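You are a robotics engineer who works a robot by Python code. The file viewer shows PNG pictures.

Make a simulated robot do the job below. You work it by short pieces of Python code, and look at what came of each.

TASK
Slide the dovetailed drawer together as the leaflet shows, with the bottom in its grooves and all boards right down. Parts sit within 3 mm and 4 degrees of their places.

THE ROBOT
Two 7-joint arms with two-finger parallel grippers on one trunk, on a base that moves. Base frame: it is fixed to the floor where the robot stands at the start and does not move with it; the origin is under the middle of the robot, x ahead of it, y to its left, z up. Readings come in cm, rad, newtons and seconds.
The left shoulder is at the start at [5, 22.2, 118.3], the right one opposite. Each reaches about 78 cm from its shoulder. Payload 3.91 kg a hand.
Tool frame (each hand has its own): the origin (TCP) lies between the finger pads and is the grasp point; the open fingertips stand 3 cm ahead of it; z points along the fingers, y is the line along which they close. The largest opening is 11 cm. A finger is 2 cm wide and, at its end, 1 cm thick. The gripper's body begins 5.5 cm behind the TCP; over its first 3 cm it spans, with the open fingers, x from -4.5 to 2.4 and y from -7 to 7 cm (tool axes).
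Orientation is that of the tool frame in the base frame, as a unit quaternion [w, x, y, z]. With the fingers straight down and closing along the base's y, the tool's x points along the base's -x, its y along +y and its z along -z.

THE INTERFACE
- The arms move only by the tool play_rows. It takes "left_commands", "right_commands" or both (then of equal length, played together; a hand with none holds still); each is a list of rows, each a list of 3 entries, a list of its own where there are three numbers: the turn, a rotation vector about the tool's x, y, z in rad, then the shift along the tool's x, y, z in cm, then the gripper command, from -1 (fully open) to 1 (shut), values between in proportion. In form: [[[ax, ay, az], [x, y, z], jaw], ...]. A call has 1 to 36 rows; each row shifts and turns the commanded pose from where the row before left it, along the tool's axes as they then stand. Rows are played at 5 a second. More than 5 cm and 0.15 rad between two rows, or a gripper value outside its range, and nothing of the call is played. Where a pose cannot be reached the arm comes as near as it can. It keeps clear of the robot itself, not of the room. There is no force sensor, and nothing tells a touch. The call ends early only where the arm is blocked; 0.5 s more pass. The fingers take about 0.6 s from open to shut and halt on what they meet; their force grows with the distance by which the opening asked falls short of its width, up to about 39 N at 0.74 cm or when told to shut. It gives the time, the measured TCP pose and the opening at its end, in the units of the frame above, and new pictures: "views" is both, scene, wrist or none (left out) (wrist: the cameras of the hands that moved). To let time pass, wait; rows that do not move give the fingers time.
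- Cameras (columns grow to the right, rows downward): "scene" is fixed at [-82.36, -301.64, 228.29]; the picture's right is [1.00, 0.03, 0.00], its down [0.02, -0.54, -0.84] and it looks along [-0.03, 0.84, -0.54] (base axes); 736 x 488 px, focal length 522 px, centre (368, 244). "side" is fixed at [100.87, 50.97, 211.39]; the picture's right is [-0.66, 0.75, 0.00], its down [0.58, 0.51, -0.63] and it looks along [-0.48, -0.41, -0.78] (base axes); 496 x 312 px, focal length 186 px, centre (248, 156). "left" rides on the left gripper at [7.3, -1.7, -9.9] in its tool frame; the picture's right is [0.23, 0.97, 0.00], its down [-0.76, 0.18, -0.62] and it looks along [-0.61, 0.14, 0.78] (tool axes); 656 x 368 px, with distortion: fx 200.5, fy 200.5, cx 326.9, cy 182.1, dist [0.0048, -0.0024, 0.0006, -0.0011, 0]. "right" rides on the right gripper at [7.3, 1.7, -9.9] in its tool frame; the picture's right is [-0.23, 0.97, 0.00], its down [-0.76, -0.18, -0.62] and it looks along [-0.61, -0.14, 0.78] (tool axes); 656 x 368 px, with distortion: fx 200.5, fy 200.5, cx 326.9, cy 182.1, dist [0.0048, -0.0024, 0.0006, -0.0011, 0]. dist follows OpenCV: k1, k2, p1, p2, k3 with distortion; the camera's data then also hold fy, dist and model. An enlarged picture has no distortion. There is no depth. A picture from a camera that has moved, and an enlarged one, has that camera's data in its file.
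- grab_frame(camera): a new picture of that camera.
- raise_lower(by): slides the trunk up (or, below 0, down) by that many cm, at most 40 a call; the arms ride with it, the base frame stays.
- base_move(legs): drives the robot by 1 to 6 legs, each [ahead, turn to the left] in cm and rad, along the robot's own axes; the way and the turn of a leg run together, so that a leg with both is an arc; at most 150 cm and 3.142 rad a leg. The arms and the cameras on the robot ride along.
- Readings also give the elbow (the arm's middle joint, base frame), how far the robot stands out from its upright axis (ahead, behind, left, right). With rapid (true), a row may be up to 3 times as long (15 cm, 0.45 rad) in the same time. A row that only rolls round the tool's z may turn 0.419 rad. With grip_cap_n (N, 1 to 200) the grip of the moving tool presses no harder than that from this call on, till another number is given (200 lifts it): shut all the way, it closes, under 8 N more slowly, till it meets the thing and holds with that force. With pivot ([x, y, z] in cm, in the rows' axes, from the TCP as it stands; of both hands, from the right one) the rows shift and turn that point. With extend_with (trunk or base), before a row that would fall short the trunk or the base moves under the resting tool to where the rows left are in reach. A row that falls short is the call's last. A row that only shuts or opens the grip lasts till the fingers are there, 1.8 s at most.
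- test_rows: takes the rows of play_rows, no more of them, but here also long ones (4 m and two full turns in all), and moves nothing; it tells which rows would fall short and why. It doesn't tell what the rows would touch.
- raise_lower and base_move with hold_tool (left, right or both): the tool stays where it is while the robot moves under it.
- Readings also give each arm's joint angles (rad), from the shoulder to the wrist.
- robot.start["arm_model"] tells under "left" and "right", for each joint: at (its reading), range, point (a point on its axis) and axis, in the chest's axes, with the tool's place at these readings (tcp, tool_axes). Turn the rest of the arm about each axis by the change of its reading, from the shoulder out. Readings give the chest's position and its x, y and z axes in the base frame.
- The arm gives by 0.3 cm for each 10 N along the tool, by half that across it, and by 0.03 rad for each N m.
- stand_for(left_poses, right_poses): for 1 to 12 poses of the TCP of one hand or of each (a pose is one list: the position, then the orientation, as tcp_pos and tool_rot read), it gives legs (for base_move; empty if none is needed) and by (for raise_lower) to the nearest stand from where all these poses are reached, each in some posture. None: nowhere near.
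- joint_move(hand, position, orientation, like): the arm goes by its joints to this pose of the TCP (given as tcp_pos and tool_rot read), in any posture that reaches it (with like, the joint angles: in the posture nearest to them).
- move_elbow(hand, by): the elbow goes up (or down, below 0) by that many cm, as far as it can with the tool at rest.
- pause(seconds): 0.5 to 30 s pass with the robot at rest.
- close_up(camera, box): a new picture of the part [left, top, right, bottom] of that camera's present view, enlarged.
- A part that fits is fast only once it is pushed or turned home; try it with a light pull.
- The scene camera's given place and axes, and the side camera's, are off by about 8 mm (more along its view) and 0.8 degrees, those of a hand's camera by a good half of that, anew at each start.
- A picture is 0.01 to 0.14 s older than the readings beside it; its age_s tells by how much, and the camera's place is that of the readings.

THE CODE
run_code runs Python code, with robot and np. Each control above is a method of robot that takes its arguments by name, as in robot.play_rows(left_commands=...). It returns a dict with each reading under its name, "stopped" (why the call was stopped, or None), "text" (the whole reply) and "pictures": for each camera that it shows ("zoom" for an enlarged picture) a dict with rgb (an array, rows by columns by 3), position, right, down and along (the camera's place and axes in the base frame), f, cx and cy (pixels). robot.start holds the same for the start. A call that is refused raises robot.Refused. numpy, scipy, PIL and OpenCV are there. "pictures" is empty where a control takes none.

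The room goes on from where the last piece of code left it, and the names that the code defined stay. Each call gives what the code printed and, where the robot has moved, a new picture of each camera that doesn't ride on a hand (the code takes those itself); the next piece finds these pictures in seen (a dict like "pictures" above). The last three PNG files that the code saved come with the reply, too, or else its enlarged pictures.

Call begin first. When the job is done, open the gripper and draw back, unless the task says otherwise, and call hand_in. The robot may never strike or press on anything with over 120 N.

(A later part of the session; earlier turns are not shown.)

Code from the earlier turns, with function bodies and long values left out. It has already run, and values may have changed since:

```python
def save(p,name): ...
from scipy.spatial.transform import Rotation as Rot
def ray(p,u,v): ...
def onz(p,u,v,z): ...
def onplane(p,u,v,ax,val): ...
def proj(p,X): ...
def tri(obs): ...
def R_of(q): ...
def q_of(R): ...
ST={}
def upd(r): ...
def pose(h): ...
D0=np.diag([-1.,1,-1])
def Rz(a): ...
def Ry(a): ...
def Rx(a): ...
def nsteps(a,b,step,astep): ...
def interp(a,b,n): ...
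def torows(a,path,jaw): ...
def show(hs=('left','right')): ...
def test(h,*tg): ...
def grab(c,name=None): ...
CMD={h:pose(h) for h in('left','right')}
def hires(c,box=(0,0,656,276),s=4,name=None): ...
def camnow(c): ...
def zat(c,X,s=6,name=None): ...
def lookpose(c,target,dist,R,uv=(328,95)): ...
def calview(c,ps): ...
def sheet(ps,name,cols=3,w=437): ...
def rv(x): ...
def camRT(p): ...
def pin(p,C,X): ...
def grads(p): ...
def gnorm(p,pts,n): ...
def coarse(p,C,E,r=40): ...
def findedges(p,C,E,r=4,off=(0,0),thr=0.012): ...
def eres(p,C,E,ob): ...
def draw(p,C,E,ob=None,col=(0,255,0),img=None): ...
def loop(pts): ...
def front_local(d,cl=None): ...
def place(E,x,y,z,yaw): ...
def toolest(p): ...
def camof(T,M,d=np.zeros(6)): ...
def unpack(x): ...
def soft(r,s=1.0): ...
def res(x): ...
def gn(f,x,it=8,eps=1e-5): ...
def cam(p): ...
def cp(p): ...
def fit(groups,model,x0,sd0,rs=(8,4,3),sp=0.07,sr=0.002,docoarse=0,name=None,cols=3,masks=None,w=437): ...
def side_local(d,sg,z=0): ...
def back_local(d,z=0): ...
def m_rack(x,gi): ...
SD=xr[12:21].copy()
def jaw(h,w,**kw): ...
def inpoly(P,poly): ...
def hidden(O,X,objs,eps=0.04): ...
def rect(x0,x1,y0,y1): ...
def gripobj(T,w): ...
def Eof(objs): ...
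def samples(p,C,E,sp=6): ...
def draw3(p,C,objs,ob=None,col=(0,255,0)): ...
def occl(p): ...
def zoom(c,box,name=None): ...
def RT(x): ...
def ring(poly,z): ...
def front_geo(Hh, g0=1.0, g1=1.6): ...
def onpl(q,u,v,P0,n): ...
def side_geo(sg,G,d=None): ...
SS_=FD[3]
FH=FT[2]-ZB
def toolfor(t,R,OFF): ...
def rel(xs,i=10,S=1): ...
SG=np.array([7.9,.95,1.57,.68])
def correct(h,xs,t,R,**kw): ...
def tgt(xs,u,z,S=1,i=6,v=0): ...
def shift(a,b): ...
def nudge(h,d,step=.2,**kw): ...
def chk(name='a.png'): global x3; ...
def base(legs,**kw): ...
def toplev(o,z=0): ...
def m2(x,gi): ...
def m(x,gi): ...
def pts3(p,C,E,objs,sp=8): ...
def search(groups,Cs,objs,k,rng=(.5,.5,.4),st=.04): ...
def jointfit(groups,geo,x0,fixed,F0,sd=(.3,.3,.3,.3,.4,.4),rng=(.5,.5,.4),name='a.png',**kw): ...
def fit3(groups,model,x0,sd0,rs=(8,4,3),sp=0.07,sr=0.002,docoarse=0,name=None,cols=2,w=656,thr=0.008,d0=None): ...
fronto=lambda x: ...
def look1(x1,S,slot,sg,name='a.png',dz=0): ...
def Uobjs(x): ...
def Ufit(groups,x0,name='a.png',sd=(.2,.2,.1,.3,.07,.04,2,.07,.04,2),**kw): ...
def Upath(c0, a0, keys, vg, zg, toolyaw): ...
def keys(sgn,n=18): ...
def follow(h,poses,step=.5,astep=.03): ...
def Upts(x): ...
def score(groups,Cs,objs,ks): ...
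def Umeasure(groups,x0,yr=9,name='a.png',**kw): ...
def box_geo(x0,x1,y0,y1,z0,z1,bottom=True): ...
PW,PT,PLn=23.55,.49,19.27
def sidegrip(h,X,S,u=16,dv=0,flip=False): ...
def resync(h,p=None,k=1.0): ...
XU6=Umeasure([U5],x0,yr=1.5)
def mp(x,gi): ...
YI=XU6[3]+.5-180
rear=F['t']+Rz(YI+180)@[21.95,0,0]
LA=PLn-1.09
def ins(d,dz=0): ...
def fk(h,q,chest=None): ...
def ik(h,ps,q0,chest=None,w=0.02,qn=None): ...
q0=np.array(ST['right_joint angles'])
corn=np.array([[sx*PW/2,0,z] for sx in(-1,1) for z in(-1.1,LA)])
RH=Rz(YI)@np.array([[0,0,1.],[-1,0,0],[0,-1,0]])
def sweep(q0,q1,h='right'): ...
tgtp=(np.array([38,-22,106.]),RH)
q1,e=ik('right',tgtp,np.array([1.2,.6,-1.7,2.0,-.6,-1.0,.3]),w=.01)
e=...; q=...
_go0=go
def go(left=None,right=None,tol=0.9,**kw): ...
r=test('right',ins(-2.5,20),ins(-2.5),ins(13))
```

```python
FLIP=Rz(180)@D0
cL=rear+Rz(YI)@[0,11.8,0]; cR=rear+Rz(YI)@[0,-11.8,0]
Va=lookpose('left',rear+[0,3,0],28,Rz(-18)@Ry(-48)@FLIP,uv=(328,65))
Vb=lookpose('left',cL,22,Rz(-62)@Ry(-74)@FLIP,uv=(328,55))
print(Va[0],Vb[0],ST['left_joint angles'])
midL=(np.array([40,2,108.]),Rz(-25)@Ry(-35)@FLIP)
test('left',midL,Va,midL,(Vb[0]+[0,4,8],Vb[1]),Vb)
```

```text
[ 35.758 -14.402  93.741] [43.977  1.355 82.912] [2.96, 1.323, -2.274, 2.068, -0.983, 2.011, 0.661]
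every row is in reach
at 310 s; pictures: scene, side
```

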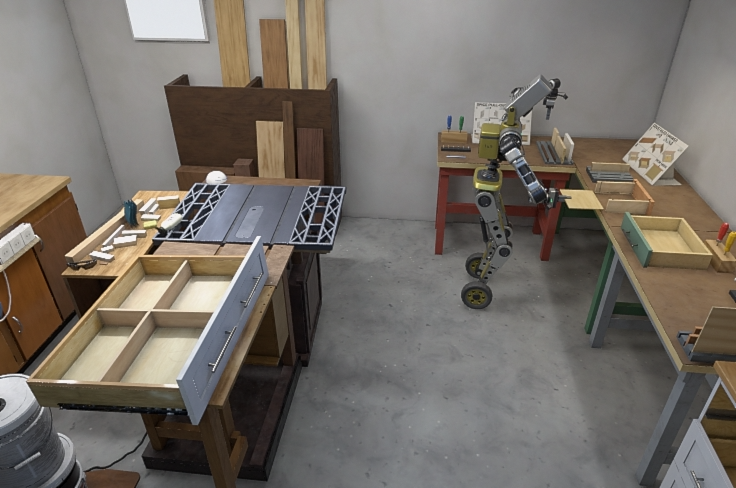

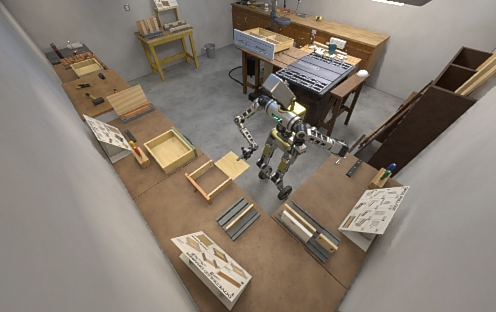

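```python
go(left=midL); go(left=(Vb[0]+[0,4,8],Vb[1])); go(left=Vb,step=2)
print(ST['left_elbow'])
grab('left','b.png')
Gb=[zat('left',cL+[-1,0,.5],6),zat('left',cR+[-1,0,.5],6),zat('left',cL+[-1,0,5],4),zat('left',cL+[-15,0,0],4)]
go(left=(Vb[0]+[0,4,8],Vb[1])); go(left=midL); go(left=Va,step=2)
grab('left','c.png')
Ga=[zat('left',cL+[-1,0,.5],6),zat('left',cR+[-1,0,.5],6),zat('left',Upts(XU6)[0],4),zat('left',Upts(XU6)[1],4)]
sheet(Gb+Ga,'a.png',2,656)
```

```text
left p [ 39.91   2.04 107.93] z [ 0.52 -0.24 -0.82] y [-0.421 -0.907 -0.002] w 1.05 | err [-0.09  0.04 -0.07] [0.114 0.035 0.075]
left p [43.94  5.46 90.69] z [ 0.449 -0.849 -0.278] y [-0.885 -0.466 -0.008] w 1.05 | err [-0.037  0.105 -0.222] [ 0.308 -0.326 -0.241]
left p [43.89  1.39 82.85] z [ 0.451 -0.848 -0.278] y [-0.884 -0.468 -0.006] w 1.05 | err [-0.087  0.035 -0.062] [ 0.285 -0.232 -0.115]
[19.71, 35.45, 104.6]
left p [43.93  5.49 90.79] z [ 0.45  -0.848 -0.28 ] y [-0.884 -0.468 -0.004] w 1.05 | err [-0.047  0.135 -0.122] [ 0.367 -0.094 -0.104]
left p [ 40.03   2.01 108.01] z [ 0.515 -0.241 -0.822] y [-0.427 -0.904 -0.002] w 1.05 | err [0.03 0.01 0.01] [ 0.263  0.227 -0.26 ]
left p [ 35.65 -14.23  93.59] z [ 0.707 -0.23  -0.669] y [-0.31  -0.951  0.   ] w 1.05 | err [-0.108  0.172 -0.151] [-0.041 -0.036 -0.029]
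at 322 s; pictures: scene, side, b.png, c.png, a.png
```

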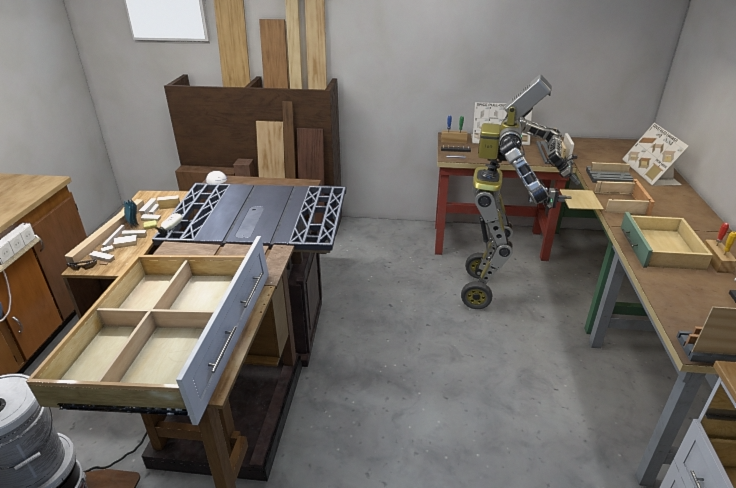

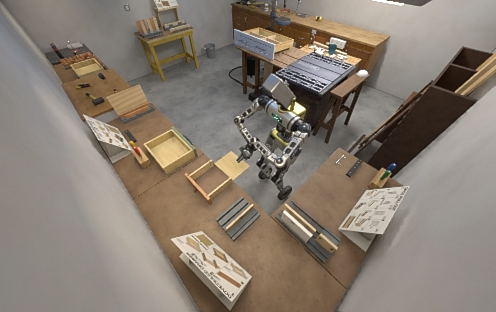

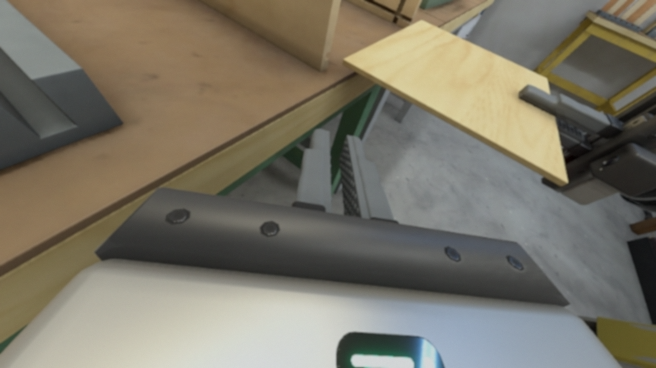

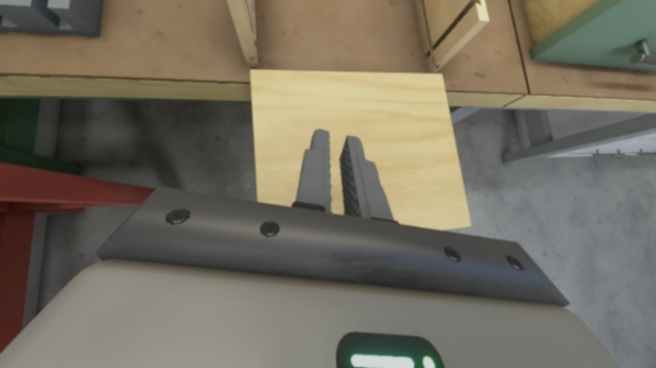

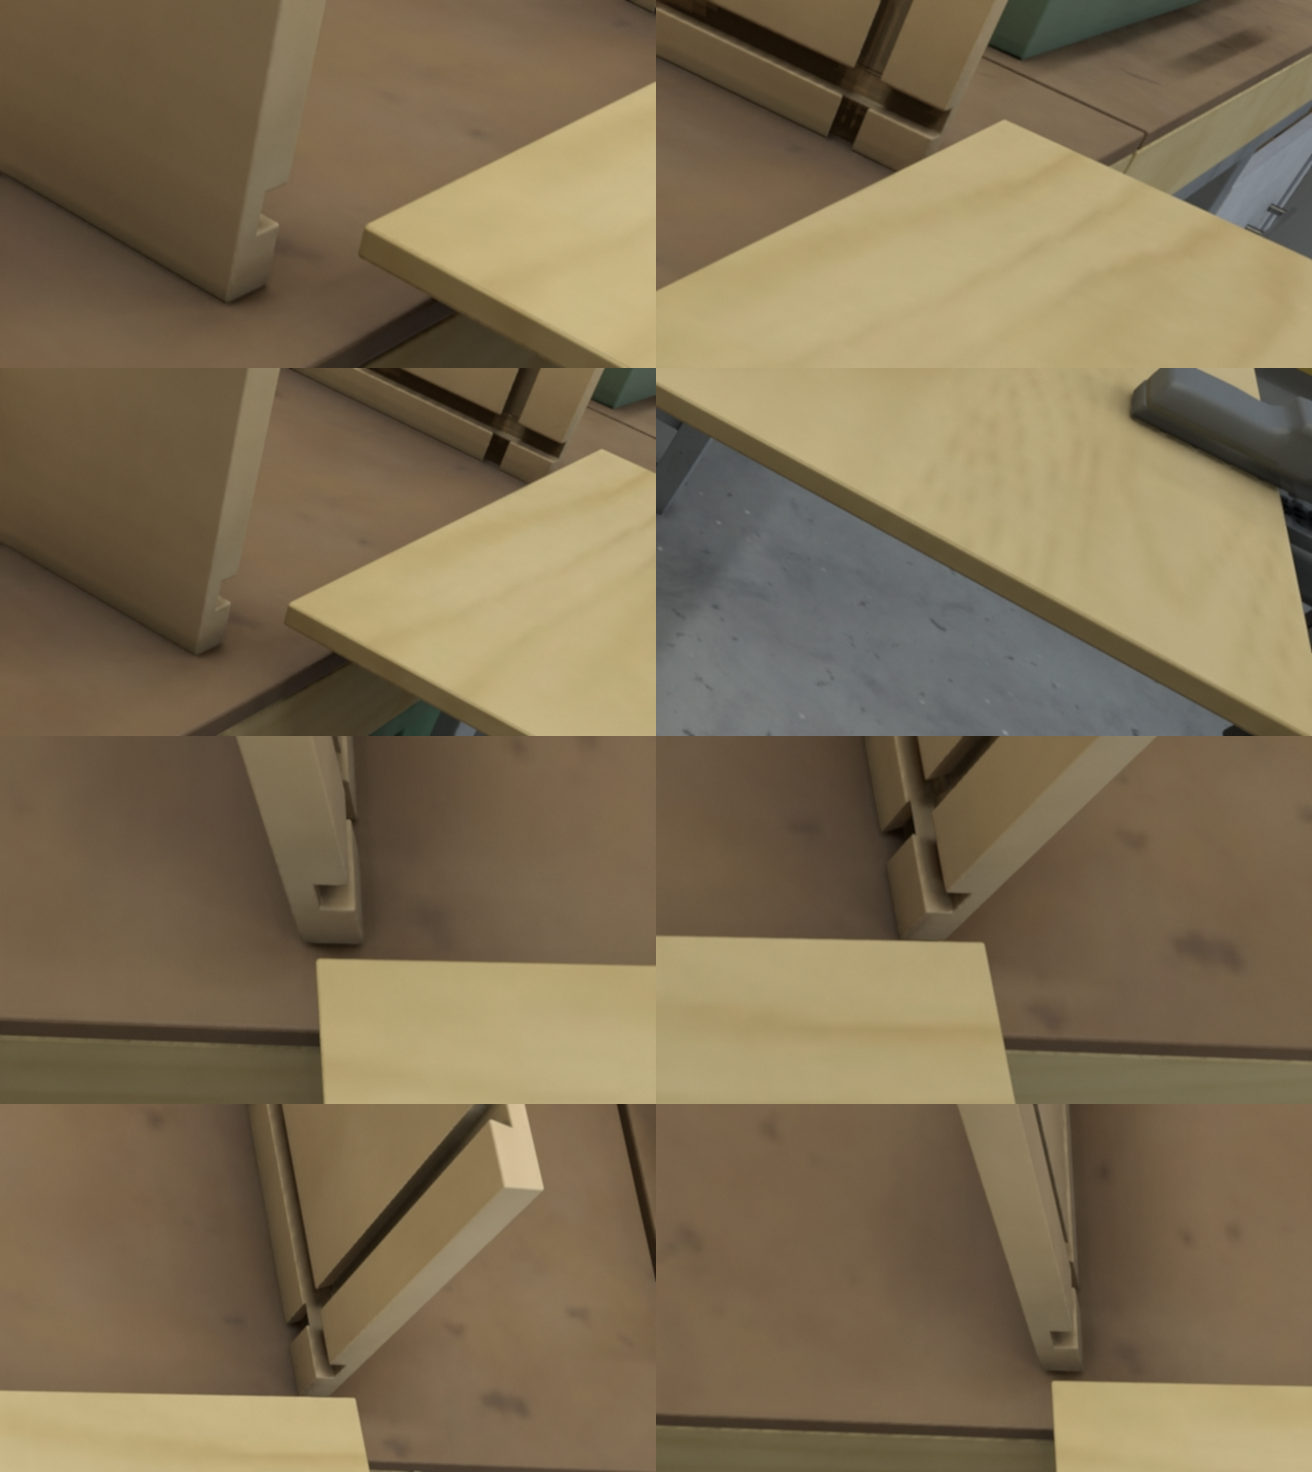

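```python
plate_geo=box_geo(-PLn,0,-PW/2,PW/2,-PT/2,PT/2)
def noE(o): return dict(o,E=np.zeros((0,2,3)))
def Uobjs2(x,G):
    F=RT(x[:4]);o=[dict(**front_geo(FH,G[1],G[2]),**F)]
    for k,S in((4,1),(7,-1)):
        o.append(dict(**side_geo(-S,G),t=F['t']+F['R']@[x[k],S*SS_+x[k+1],-FH],R=F['R']@Rz(x[k+2])))
    return o
def platefit(groups,xP,xU,G,rng=(.5,.5,.4),sdP=(.3,.3,.3,.4,.5,.4),sdG=.05,name='a.png',cols=2,w=656):
    xP=np.array(xP,float);sdU=[.1,.1,.05,.15,.03,.03,.12,.03,.03,.12]
    Po=noE(dict(**plate_geo,**RT(xP)))
    xU1,_=fit3(groups,lambda x,gi:[Po]+Uobjs2(x,G),xU,sdU,rs=(6,4,3),docoarse=14)
    d0=fit3.d.copy()
    xP[:3]+=search(groups,fit3.C,[dict(**plate_geo,**RT(xP))]+Uobjs2(xU1,G),0,rng)
    x,sd=fit3(groups,lambda x,gi:[dict(**plate_geo,**RT(x[:6]))]+Uobjs2(x[6:16],[G[0],*x[16:19]]),np.r_[xP,xU1,G[1:]],list(sdP)+sdU+[sdG]*3,rs=(6,4,3,2.5),d0=d0,name=name,cols=cols,w=w)
    Pl=RT(x[:6]);G2=[G[0],*x[16:19]];O=Uobjs2(x[6:16],G2);out={}
    for nm,o,sg in(('R',O[1],-1),('L',O[2],1)):
        c=Pl['t']+Pl['R']@[0,sg*PW/2,0]; l=o['R'].T@(c-o['t'])
        out[nm]=np.array([SD[0]-l[0],(l[1]*sg)-(.6-G2[3]),l[2]-(G2[1]+G2[2])/2])
        print(nm,'entered, gap to groove floor, height above groove middle',out[nm])
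    print('plate',x[:6],'yaw vs sides',(x[3]-(x[9]+(x[12]+x[15])/2-180)).round(2),'U',x[6:16],'groove',x[16:19]);print(sd[:6],fit3.d[:,:3].ravel())
    return x[:6],x[6:16],np.array(G2),out
tp,tR=pose('right');c=tp+tR[:,2]*LA
xP,xU,G2,out=platefit([Gb,Ga],[*c,YI+.15,0,0],XU6,SG)
```

```text
n 1376 med 0.48 inl 0.6
search [0.14 0.14 0.2 ] 0.0437 0.0101
n 1657 med 0.31 inl 0.73
R entered, gap to groove floor, height above groove middle [-1.489  0.389  0.383]
L entered, gap to groove floor, height above groove middle [-1.802  0.023  0.402]
plate [ 48.713 -20.768  83.793  -3.454   0.025   0.046] yaw vs sides 0.32 U [ 72.254 -22.491  91.194 175.699   0.041   0.079   0.514   0.079  -0.049   0.535] groove [0.961 1.533 0.64 ]
[0.046 0.045 0.036 0.071 0.058 0.022] [ 0.074 -0.058  0.032 -0.066  0.021 -0.007]
at 322 s; pictures: a.png
```

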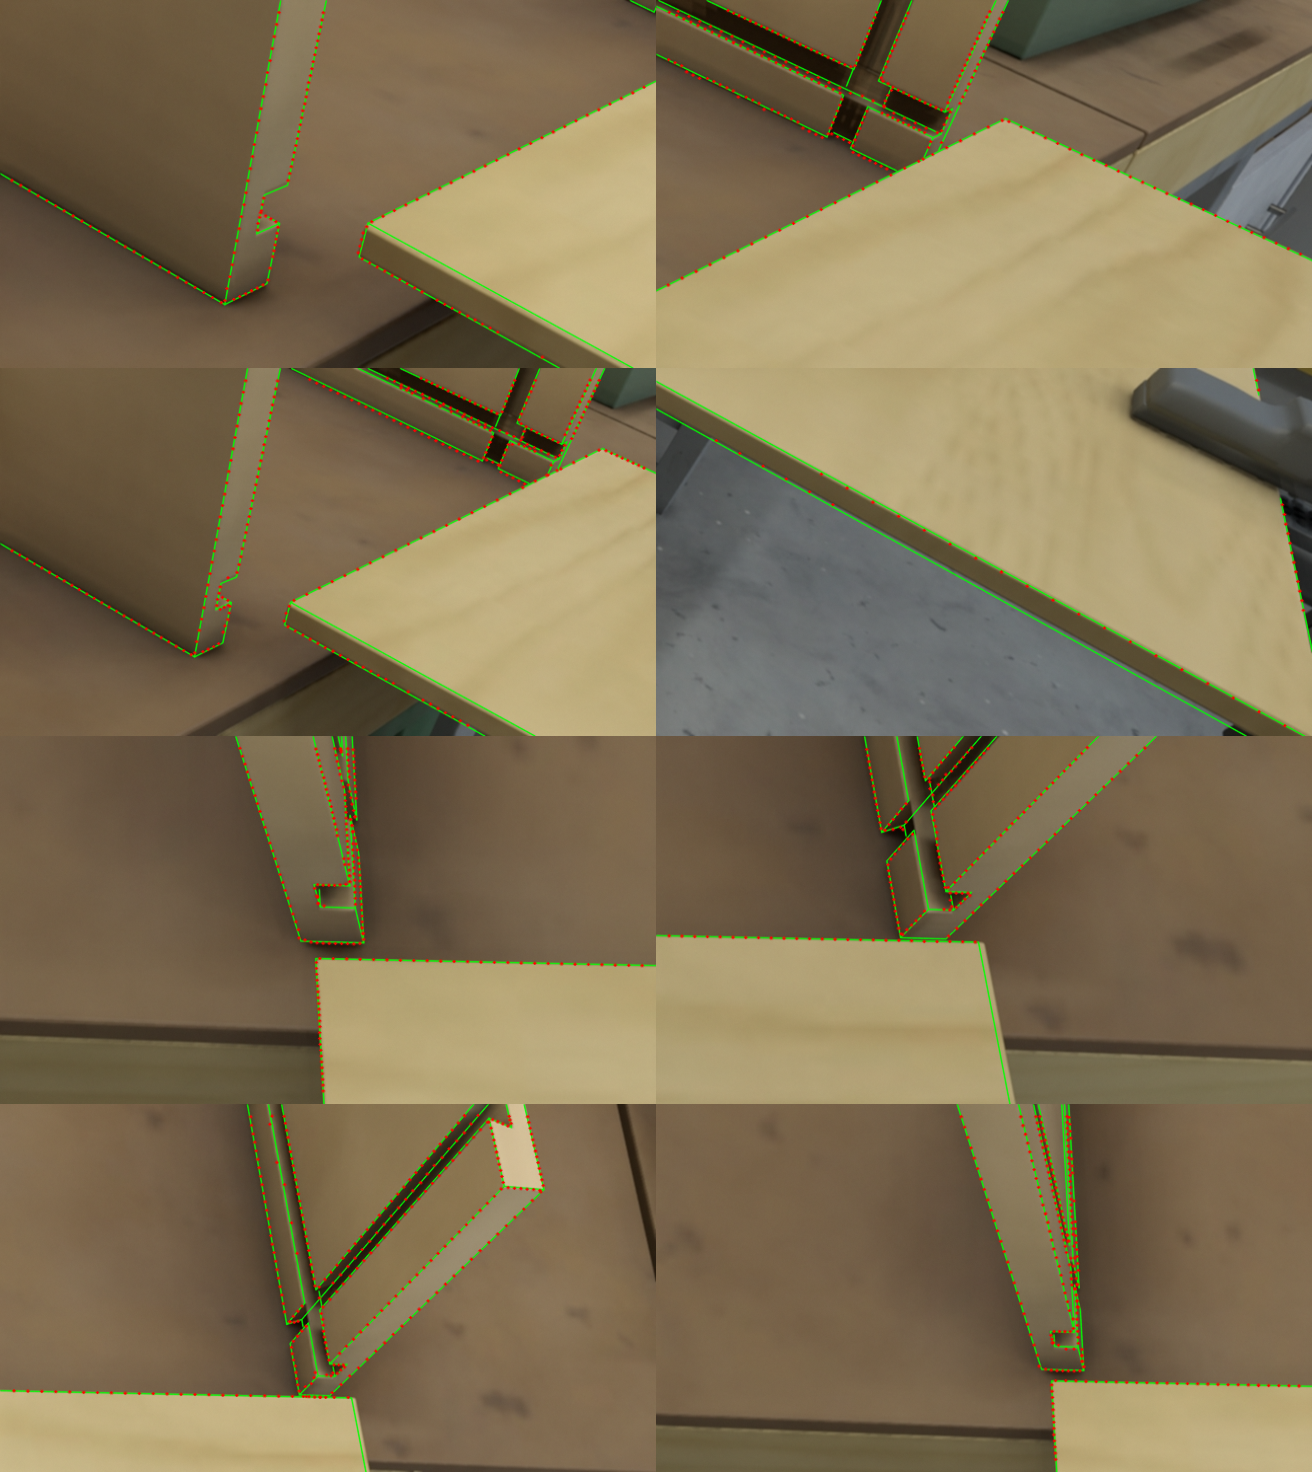

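```python
sdU=[.1,.1,.05,.15,.03,.03,.12,.03,.03,.12]
def report(xP,xU,G2,W=None):
    W=W or PW;Pl=RT(xP);O=Uobjs2(xU,G2);out={}
    for nm,o,sg in(('R',O[1],-1),('L',O[2],1)):
        c=Pl['t']+Pl['R']@[0,sg*W/2,0]; l=o['R'].T@(c-o['t'])
        out[nm]=np.array([SD[0]-l[0],(l[1]*sg)-(.6-G2[3]),l[2]-(G2[1]+G2[2])/2]); print(nm,'entered, side gap, height',out[nm])
    print('plate',xP,'yaw vs sides',(xP[3]-(xU[3]+(xU[6]+xU[9])/2-180)).round(2));return out
def mm(x,gi): return [dict(**box_geo(-x[21],0,-x[19]/2,x[19]/2,-x[20]/2,x[20]/2),**RT(x[:6]))]+Uobjs2(x[6:16],[SG[0],*x[16:19]])
x,sd=fit3([Gb,Ga],mm,np.r_[xP,xU,G2[1:],PW,PT,PLn],[.3,.3,.3,.4,.5,.4]+sdU+[.05]*3+[.1,.05,.2],rs=(12,10,6,4,3),d0=fit3.d.copy(),name='a.png')
print(x[6:],sd[:6],fit3.d);report(x[:6],x[6:16],[SG[0],*x[16:19]],x[19]);
```

```text
n 1793 med 0.26 inl 0.75
[ 72.262 -22.497  91.176 175.703   0.036   0.097   0.441   0.082  -0.067   0.584   0.929   1.524   0.645  23.757   0.403  19.38 ] [0.047 0.047 0.036 0.071 0.05  0.021] [[ 0.034 -0.005  0.064  0.001 -0.001  0.001]
 [-0.042  0.014 -0.025  0.004  0.001 -0.   ]]
R entered, side gap, height [-1.429  0.187  0.376]
L entered, side gap, height [-1.728  0.013  0.392]
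plate [ 48.782 -20.872  83.746  -3.468   0.275   0.04 ] yaw vs sides 0.32
at 322 s; pictures: a.png
```

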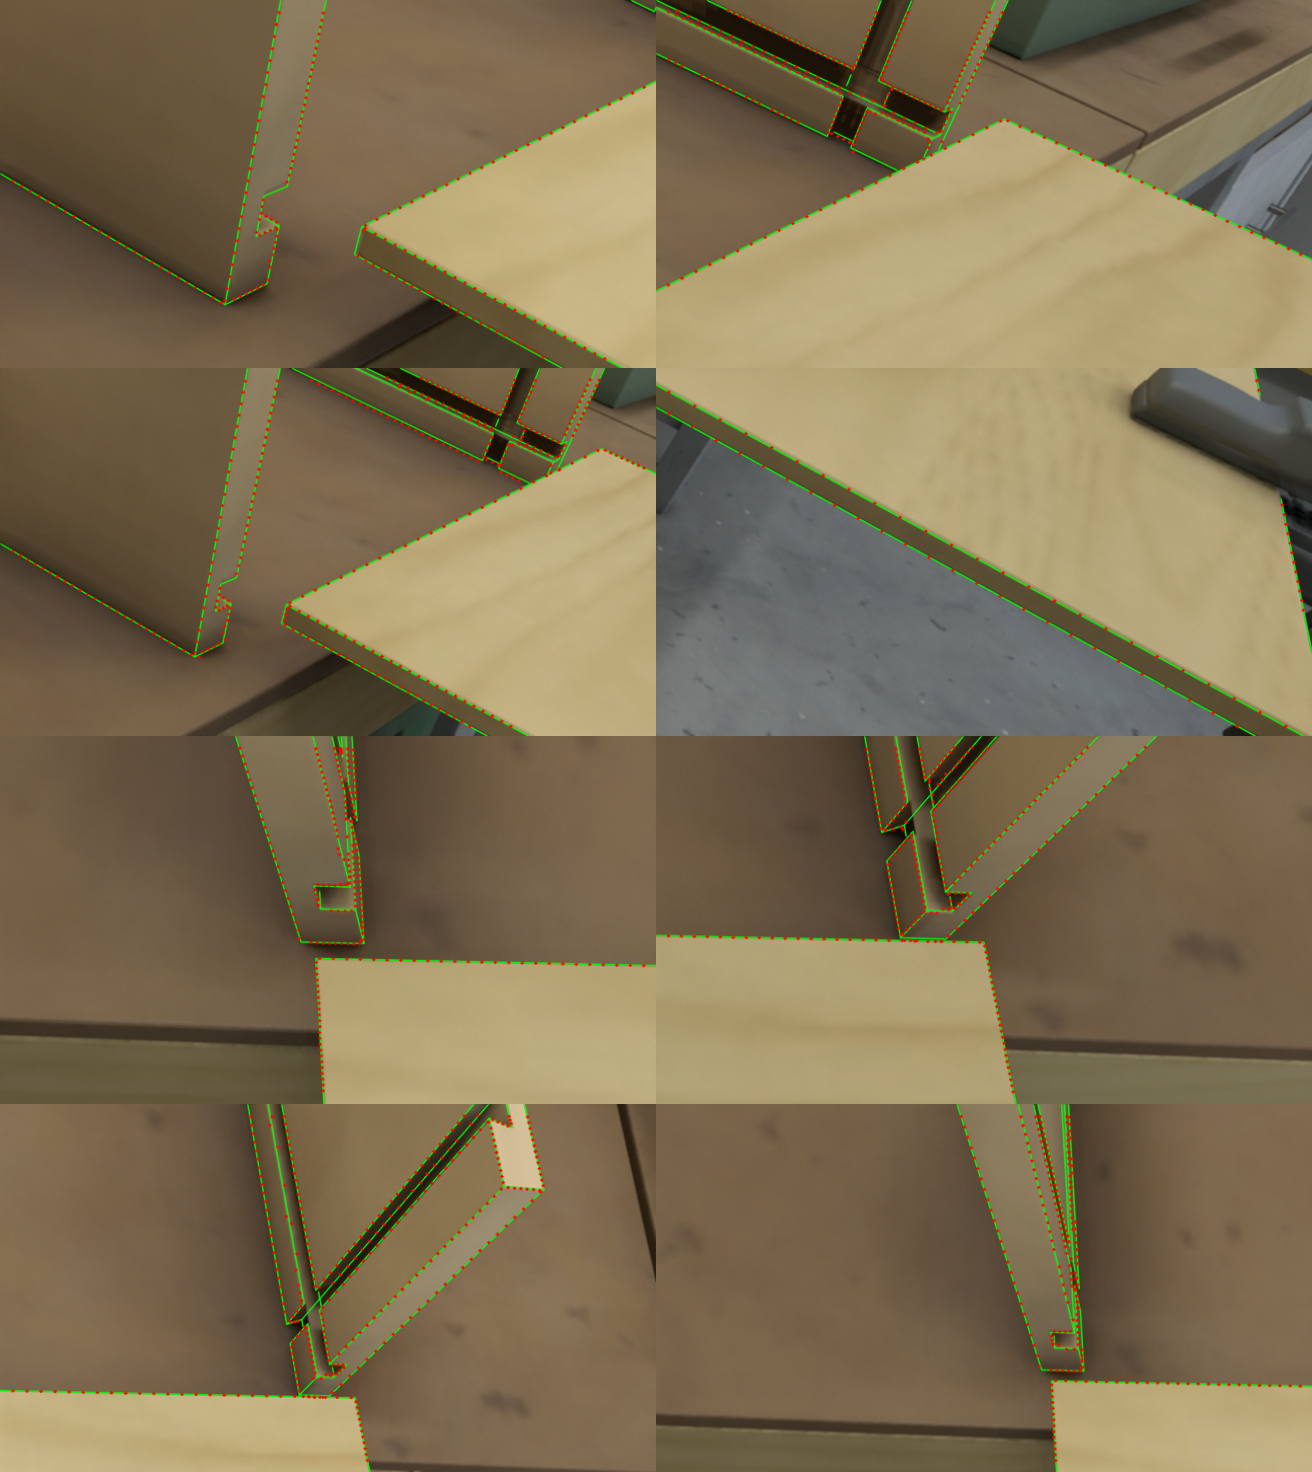

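```python
xP=x[:6].copy();xU=x[6:16].copy();G2=np.array([7.9,.94,1.53,.645]);PW=23.62;PLn=19.33
plate_geo=box_geo(-PLn,0,-PW/2,PW/2,-PT/2+.02,PT/2-.02)
RI=Rz(YI)
d=RI@[1.05,-.14,-.38]
nudge('right',d,step=.15); xP[:3]+=d
Ga=[zat('left',cL+[0,0,.5],6),zat('left',cR+[0,0,.5],6),zat('left',cL+[-12,0,0],4),zat('left',cR+[-12,0,0],4)]
go(left=midL,quiet=True); go(left=(Vb[0]+[0,4,8],Vb[1]),quiet=True); go(left=Vb,step=2)
Gb=[zat('left',cL+[-.5,0,.5],6),zat('left',cR+[-.5,0,.5],6),zat('left',cL+[-15,0,0],4)]
xP,xU,G3,out=platefit([Gb,Ga],xP,xU,G2,rng=(.24,.24,.2),sdG=.02)
sheet(Gb[:2]+Ga[:2],'b.png',2,656)
```

```text
right p [ 31.34 -20.11  83.31] z [ 0.998 -0.065 -0.001] y [-0.001 -0.001 -1.   ] w 0.44 | err [-0.001 -0.117 -0.07 ] [-0.055  0.059  0.189]
left p [44.03  1.27 82.78] z [ 0.452 -0.848 -0.277] y [-0.883 -0.47  -0.002] w 1.05 | err [ 0.053 -0.085 -0.132] [ 0.124 -0.055  0.03 ]
n 697 med 0.31 inl 0.66
search [-0.16  0.    0.  ] 0.0493 0.0168
n 1019 med 0.34 inl 0.72
R entered, gap to groove floor, height above groove middle [-0.52   0.094 -0.013]
L entered, gap to groove floor, height above groove middle [-0.828  0.185  0.05 ]
plate [ 49.648 -21.081  83.357  -3.599   0.263   0.152] yaw vs sides 0.23 U [ 72.234 -22.531  91.148 175.628   0.054   0.097   0.388   0.067  -0.064   0.696] groove [0.93  1.533 0.649]
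[0.046 0.045 0.035 0.07  0.054 0.023] [-0.018 -0.008  0.042  0.035  0.003 -0.031]
at 330 s; pictures: scene, side, a.png, b.png
```

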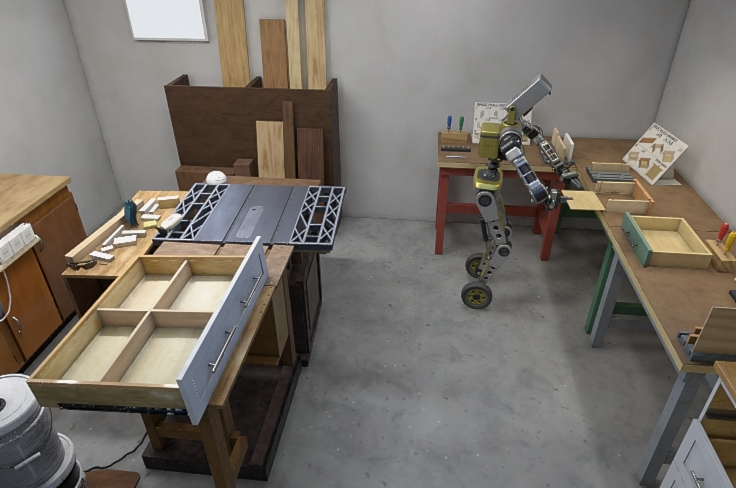

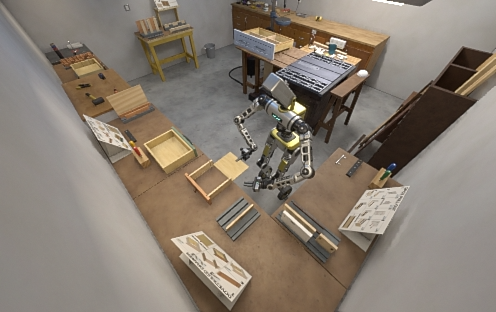

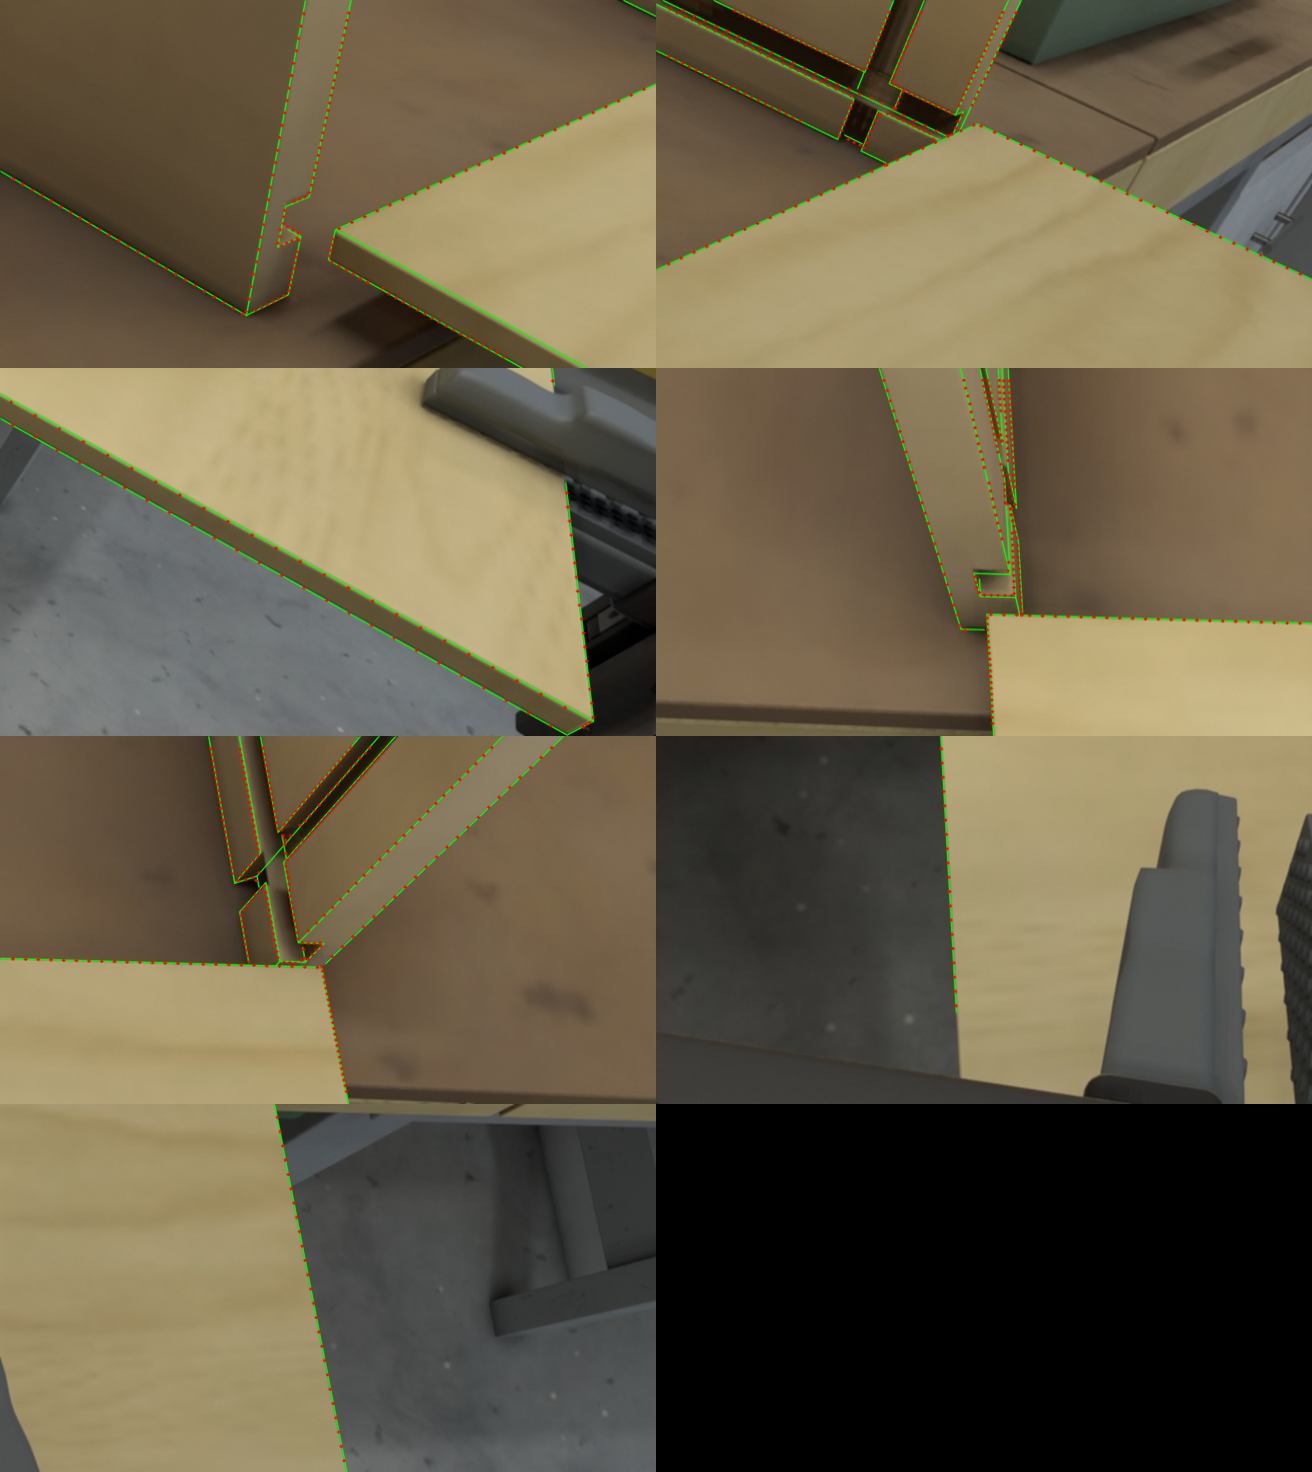

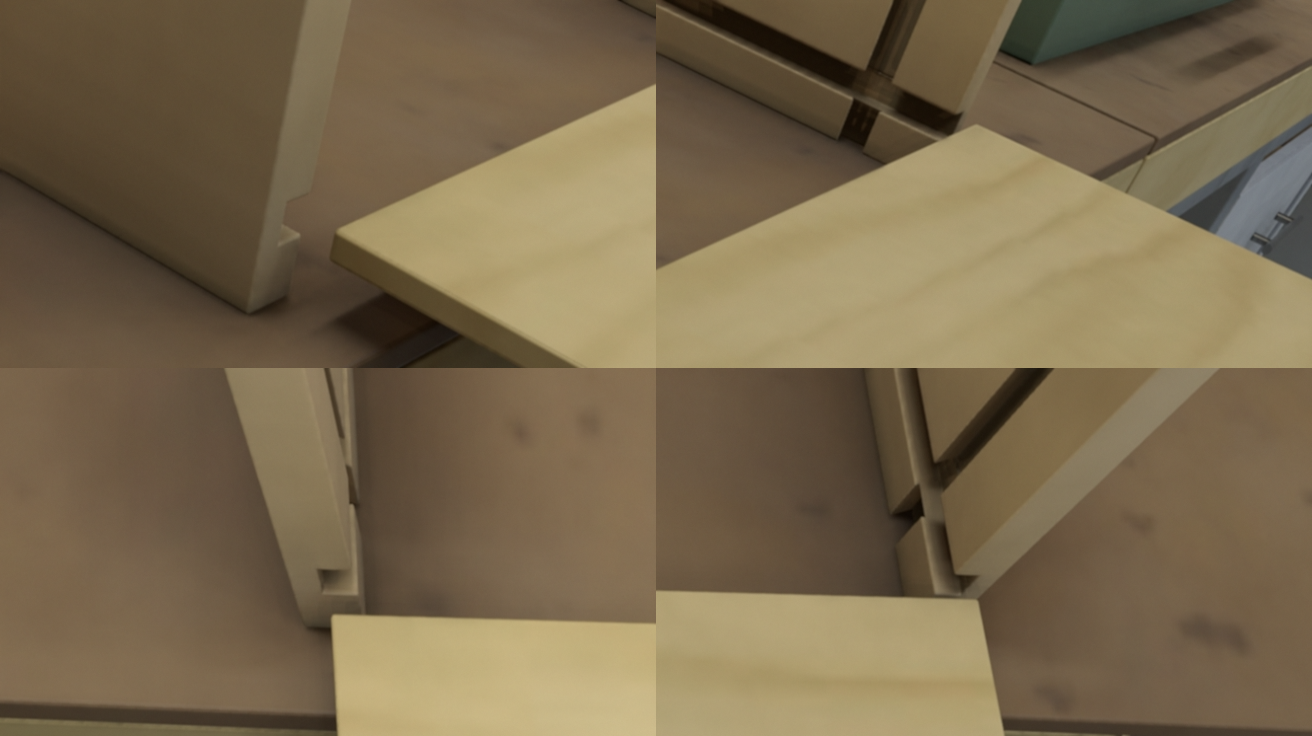

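```python
def padj(d=(0,0,0),roll=0,pitch=0,yaw=0,step=.1):
    global xP
    dR=RI@Rz(yaw)@Ry(pitch)@Rx(roll)@RI.T; c=xP[:3].copy(); dd=RI@np.array(d,float)
    go(right=(c+dd+dR@(CMD['right'][0]-c),dR@CMD['right'][1]),step=step,astep=.01)
    xP=xP+np.r_[dd,yaw,pitch,roll]
def pcheck(name='a.png'):
    global xP
    g=[zat('left',cL+[-.5,0,.5],6),zat('left',cR+[-.5,0,.5],6),zat('left',cL+[-12,0,0],4)]
    xP,u,_,out=platefit([g],xP,xU,G2,rng=(.24,0,.16),sdP=(.3,.02,.3,.1,.2,.3),sdG=.005,name=None)
    sheet(g[:2],name,2,656);return g
padj((.35,.04,-.015),roll=-.13,pitch=-.1)
g=pcheck()
```

```text
right p [ 31.74 -20.09  83.29] z [ 0.998 -0.065 -0.001] y [-0.001 -0.001 -1.   ] w 0.44 | err [ 0.047 -0.113 -0.043] [0.081 0.15  0.189]
n 286 med 0.32 inl 0.65
search [ 0.    0.   -0.08] 0.0497 0.0186
n 454 med 0.18 inl 0.69
R entered, gap to groove floor, height above groove middle [-0.163  0.193 -0.069]
L entered, gap to groove floor, height above groove middle [-0.467  0.184 -0.066]
plate [ 49.977 -21.065  83.242  -3.59    0.271   0.007] yaw vs sides 0.22 U [ 72.204 -22.535  91.115 175.642   0.054   0.116   0.477   0.07   -0.082   0.609] groove [0.941 1.527 0.644]
[0.064 0.02  0.045 0.072 0.058 0.059] [0.005 0.002 0.024]
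at 331 s; pictures: scene, side, a.png
```

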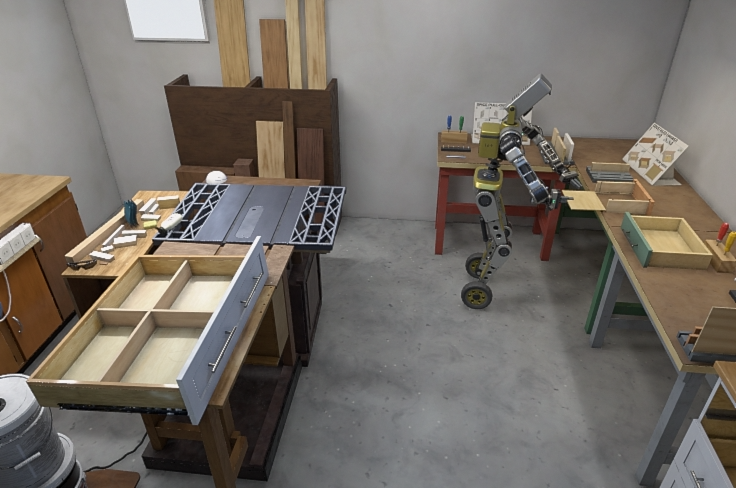

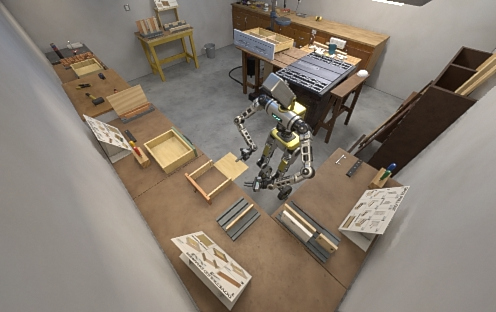

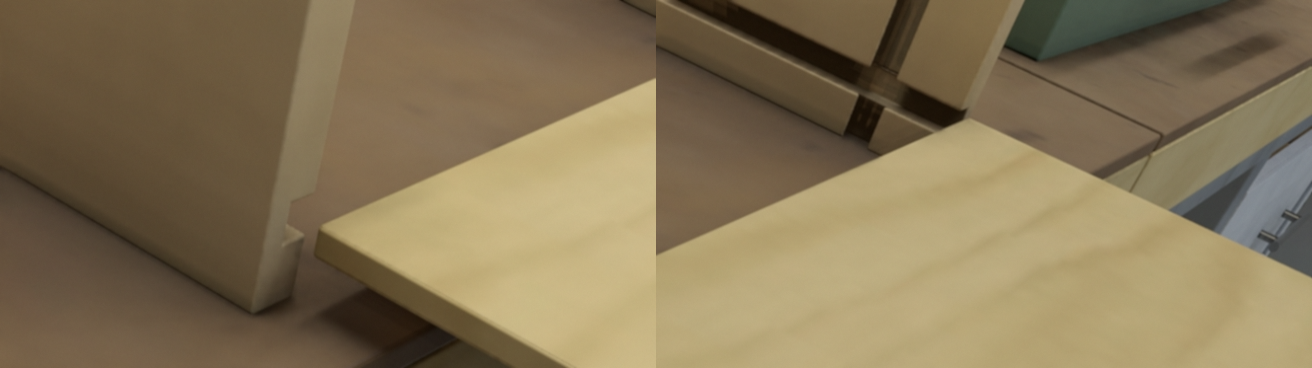

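```python
padj((0.05,0,.065))
g=pcheck()
```

```text
right p [ 31.9  -20.01  83.25] z [ 0.998 -0.065 -0.001] y [-0.001 -0.001 -1.   ] w 0.44 | err [ 0.157 -0.029 -0.148] [0.081 0.15  0.189]
n 293 med 0.34 inl 0.66
search [ 0.08  0.   -0.04] 0.05 0.0188
n 449 med 0.18 inl 0.7
R entered, gap to groove floor, height above groove middle [-0.047  0.192 -0.051]
L entered, gap to groove floor, height above groove middle [-0.35   0.186 -0.041]
plate [ 50.093 -21.068  83.261  -3.588   0.294   0.024] yaw vs sides 0.2 U [ 72.204 -22.521  91.113 175.655   0.056   0.117   0.487   0.068  -0.084   0.621] groove [0.941 1.527 0.644]
[0.064 0.02  0.045 0.072 0.058 0.059] [0.004 0.001 0.026]
at 331 s; pictures: scene, side, a.png
```

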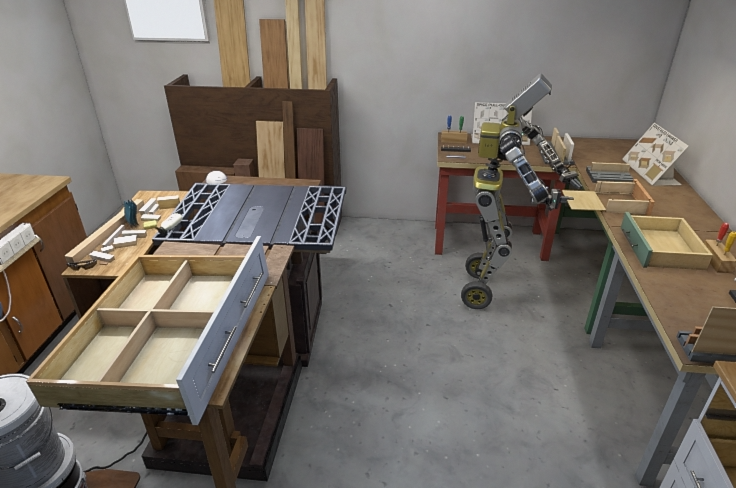

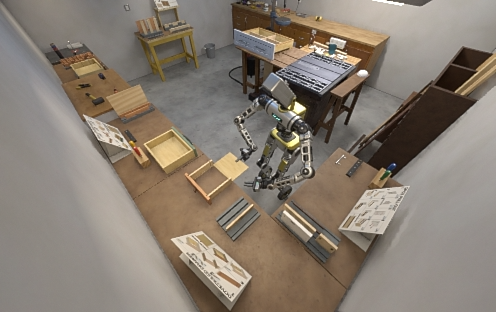

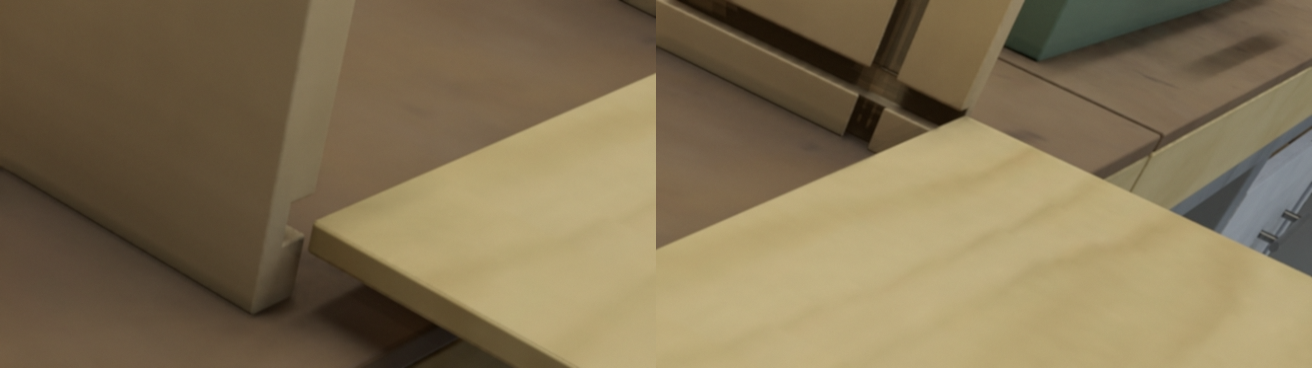

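```python
padj((0,0,.035))
padj((0.7,0,0),step=.08)
g=pcheck()
```

```text
right p [ 31.9  -20.01  83.25] z [ 0.998 -0.065 -0.001] y [-0.001 -0.001 -1.   ] w 0.44 | err [ 0.157 -0.029 -0.183] [0.081 0.15  0.189]
right p [ 32.55 -20.07  83.34] z [ 0.998 -0.065 -0.001] y [-0.001 -0.001 -1.   ] w 0.44 | err [ 0.109 -0.042 -0.093] [0.081 0.15  0.189]
n 273 med 0.35 inl 0.66
search [0.04 0.   0.04] 0.0499 0.0199
n 413 med 0.22 inl 0.71
R entered, gap to groove floor, height above groove middle [0.723 0.213 0.002]
L entered, gap to groove floor, height above groove middle [0.414 0.183 0.009]
plate [ 50.851 -21.116  83.314  -3.587   0.287   0.017] yaw vs sides 0.21 U [ 72.197 -22.532  91.114 175.647   0.057   0.121   0.5     0.067  -0.088   0.609] groove [0.942 1.527 0.644]
[0.065 0.02  0.045 0.074 0.064 0.059] [0.004 0.004 0.026]
at 334 s; pictures: scene, side, a.png
```

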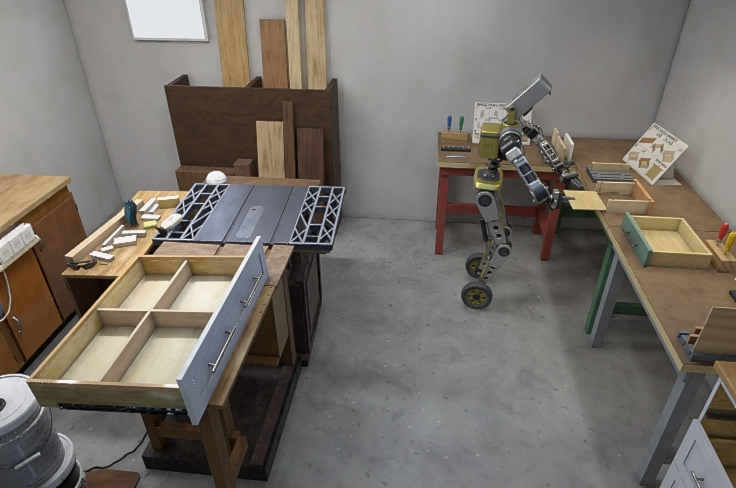

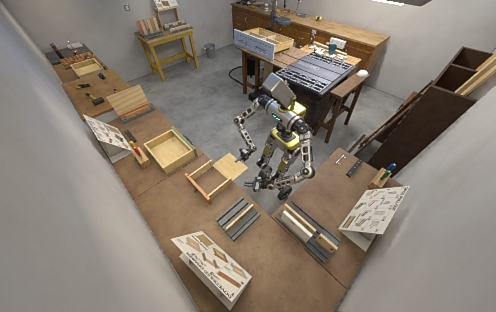

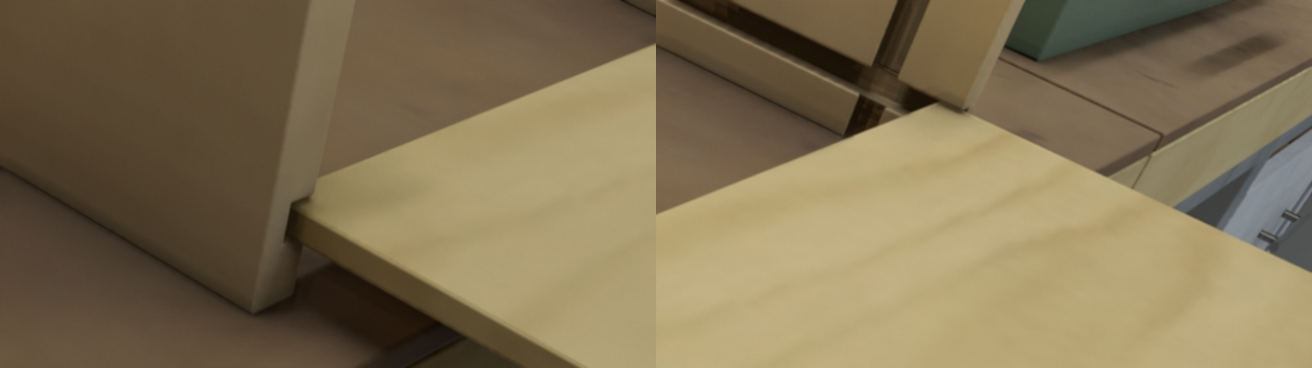

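```python
padj((0.6,0,0),pitch=-.2,step=.1)
g1=pcheck()
padj((2.2,0,0),step=.12)
g2=pcheck()
sheet(g1[:2]+g2[:2],'a.png',2,656)
```

```text
right p [ 33.05 -20.18  83.24] z [ 0.998 -0.064  0.004] y [ 0.004 -0.    -1.   ] w 0.44 | err [ 0.011 -0.111 -0.129] [0.142 0.062 0.249]
n 254 med 0.36 inl 0.7
search [0.   0.   0.04] 0.0496 0.0188
n 409 med 0.21 inl 0.75
R entered, gap to groove floor, height above groove middle [1.313 0.211 0.05 ]
L entered, gap to groove floor, height above groove middle [1.002 0.16  0.078]
plate [ 51.451 -21.155  83.361  -3.591   0.029   0.067] yaw vs sides 0.23 U [ 72.206 -22.548  91.103 175.636   0.056   0.121   0.459   0.067  -0.086   0.638] groove [0.94  1.527 0.644]
[0.06  0.019 0.042 0.07  0.066 0.054] [ 0.003 -0.01   0.036]
right p [ 35.36 -20.39  83.22] z [ 0.998 -0.064  0.004] y [ 0.004 -0.    -1.   ] w 0.44 | err [ 0.126 -0.17  -0.149] [0.142 0.062 0.249]
n 218 med 0.39 inl 0.72
search [ 0.04  0.   -0.04] 0.0497 0.0181
n 356 med 0.29 inl 0.75
R entered, gap to groove floor, height above groove middle [ 3.561  0.189 -0.01 ]
L entered, gap to groove floor, height above groove middle [3.234 0.174 0.014]
plate [ 53.688 -21.303  83.307  -3.592   0.005   0.058] yaw vs sides 0.24 U [ 72.209 -22.535  91.11  175.614   0.06    0.117   0.455   0.063  -0.083   0.655] groove [0.94  1.529 0.644]
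[0.06  0.019 0.042 0.072 0.073 0.056] [ 0.004 -0.018  0.03 ]
at 340 s; pictures: scene, side, a.png
```

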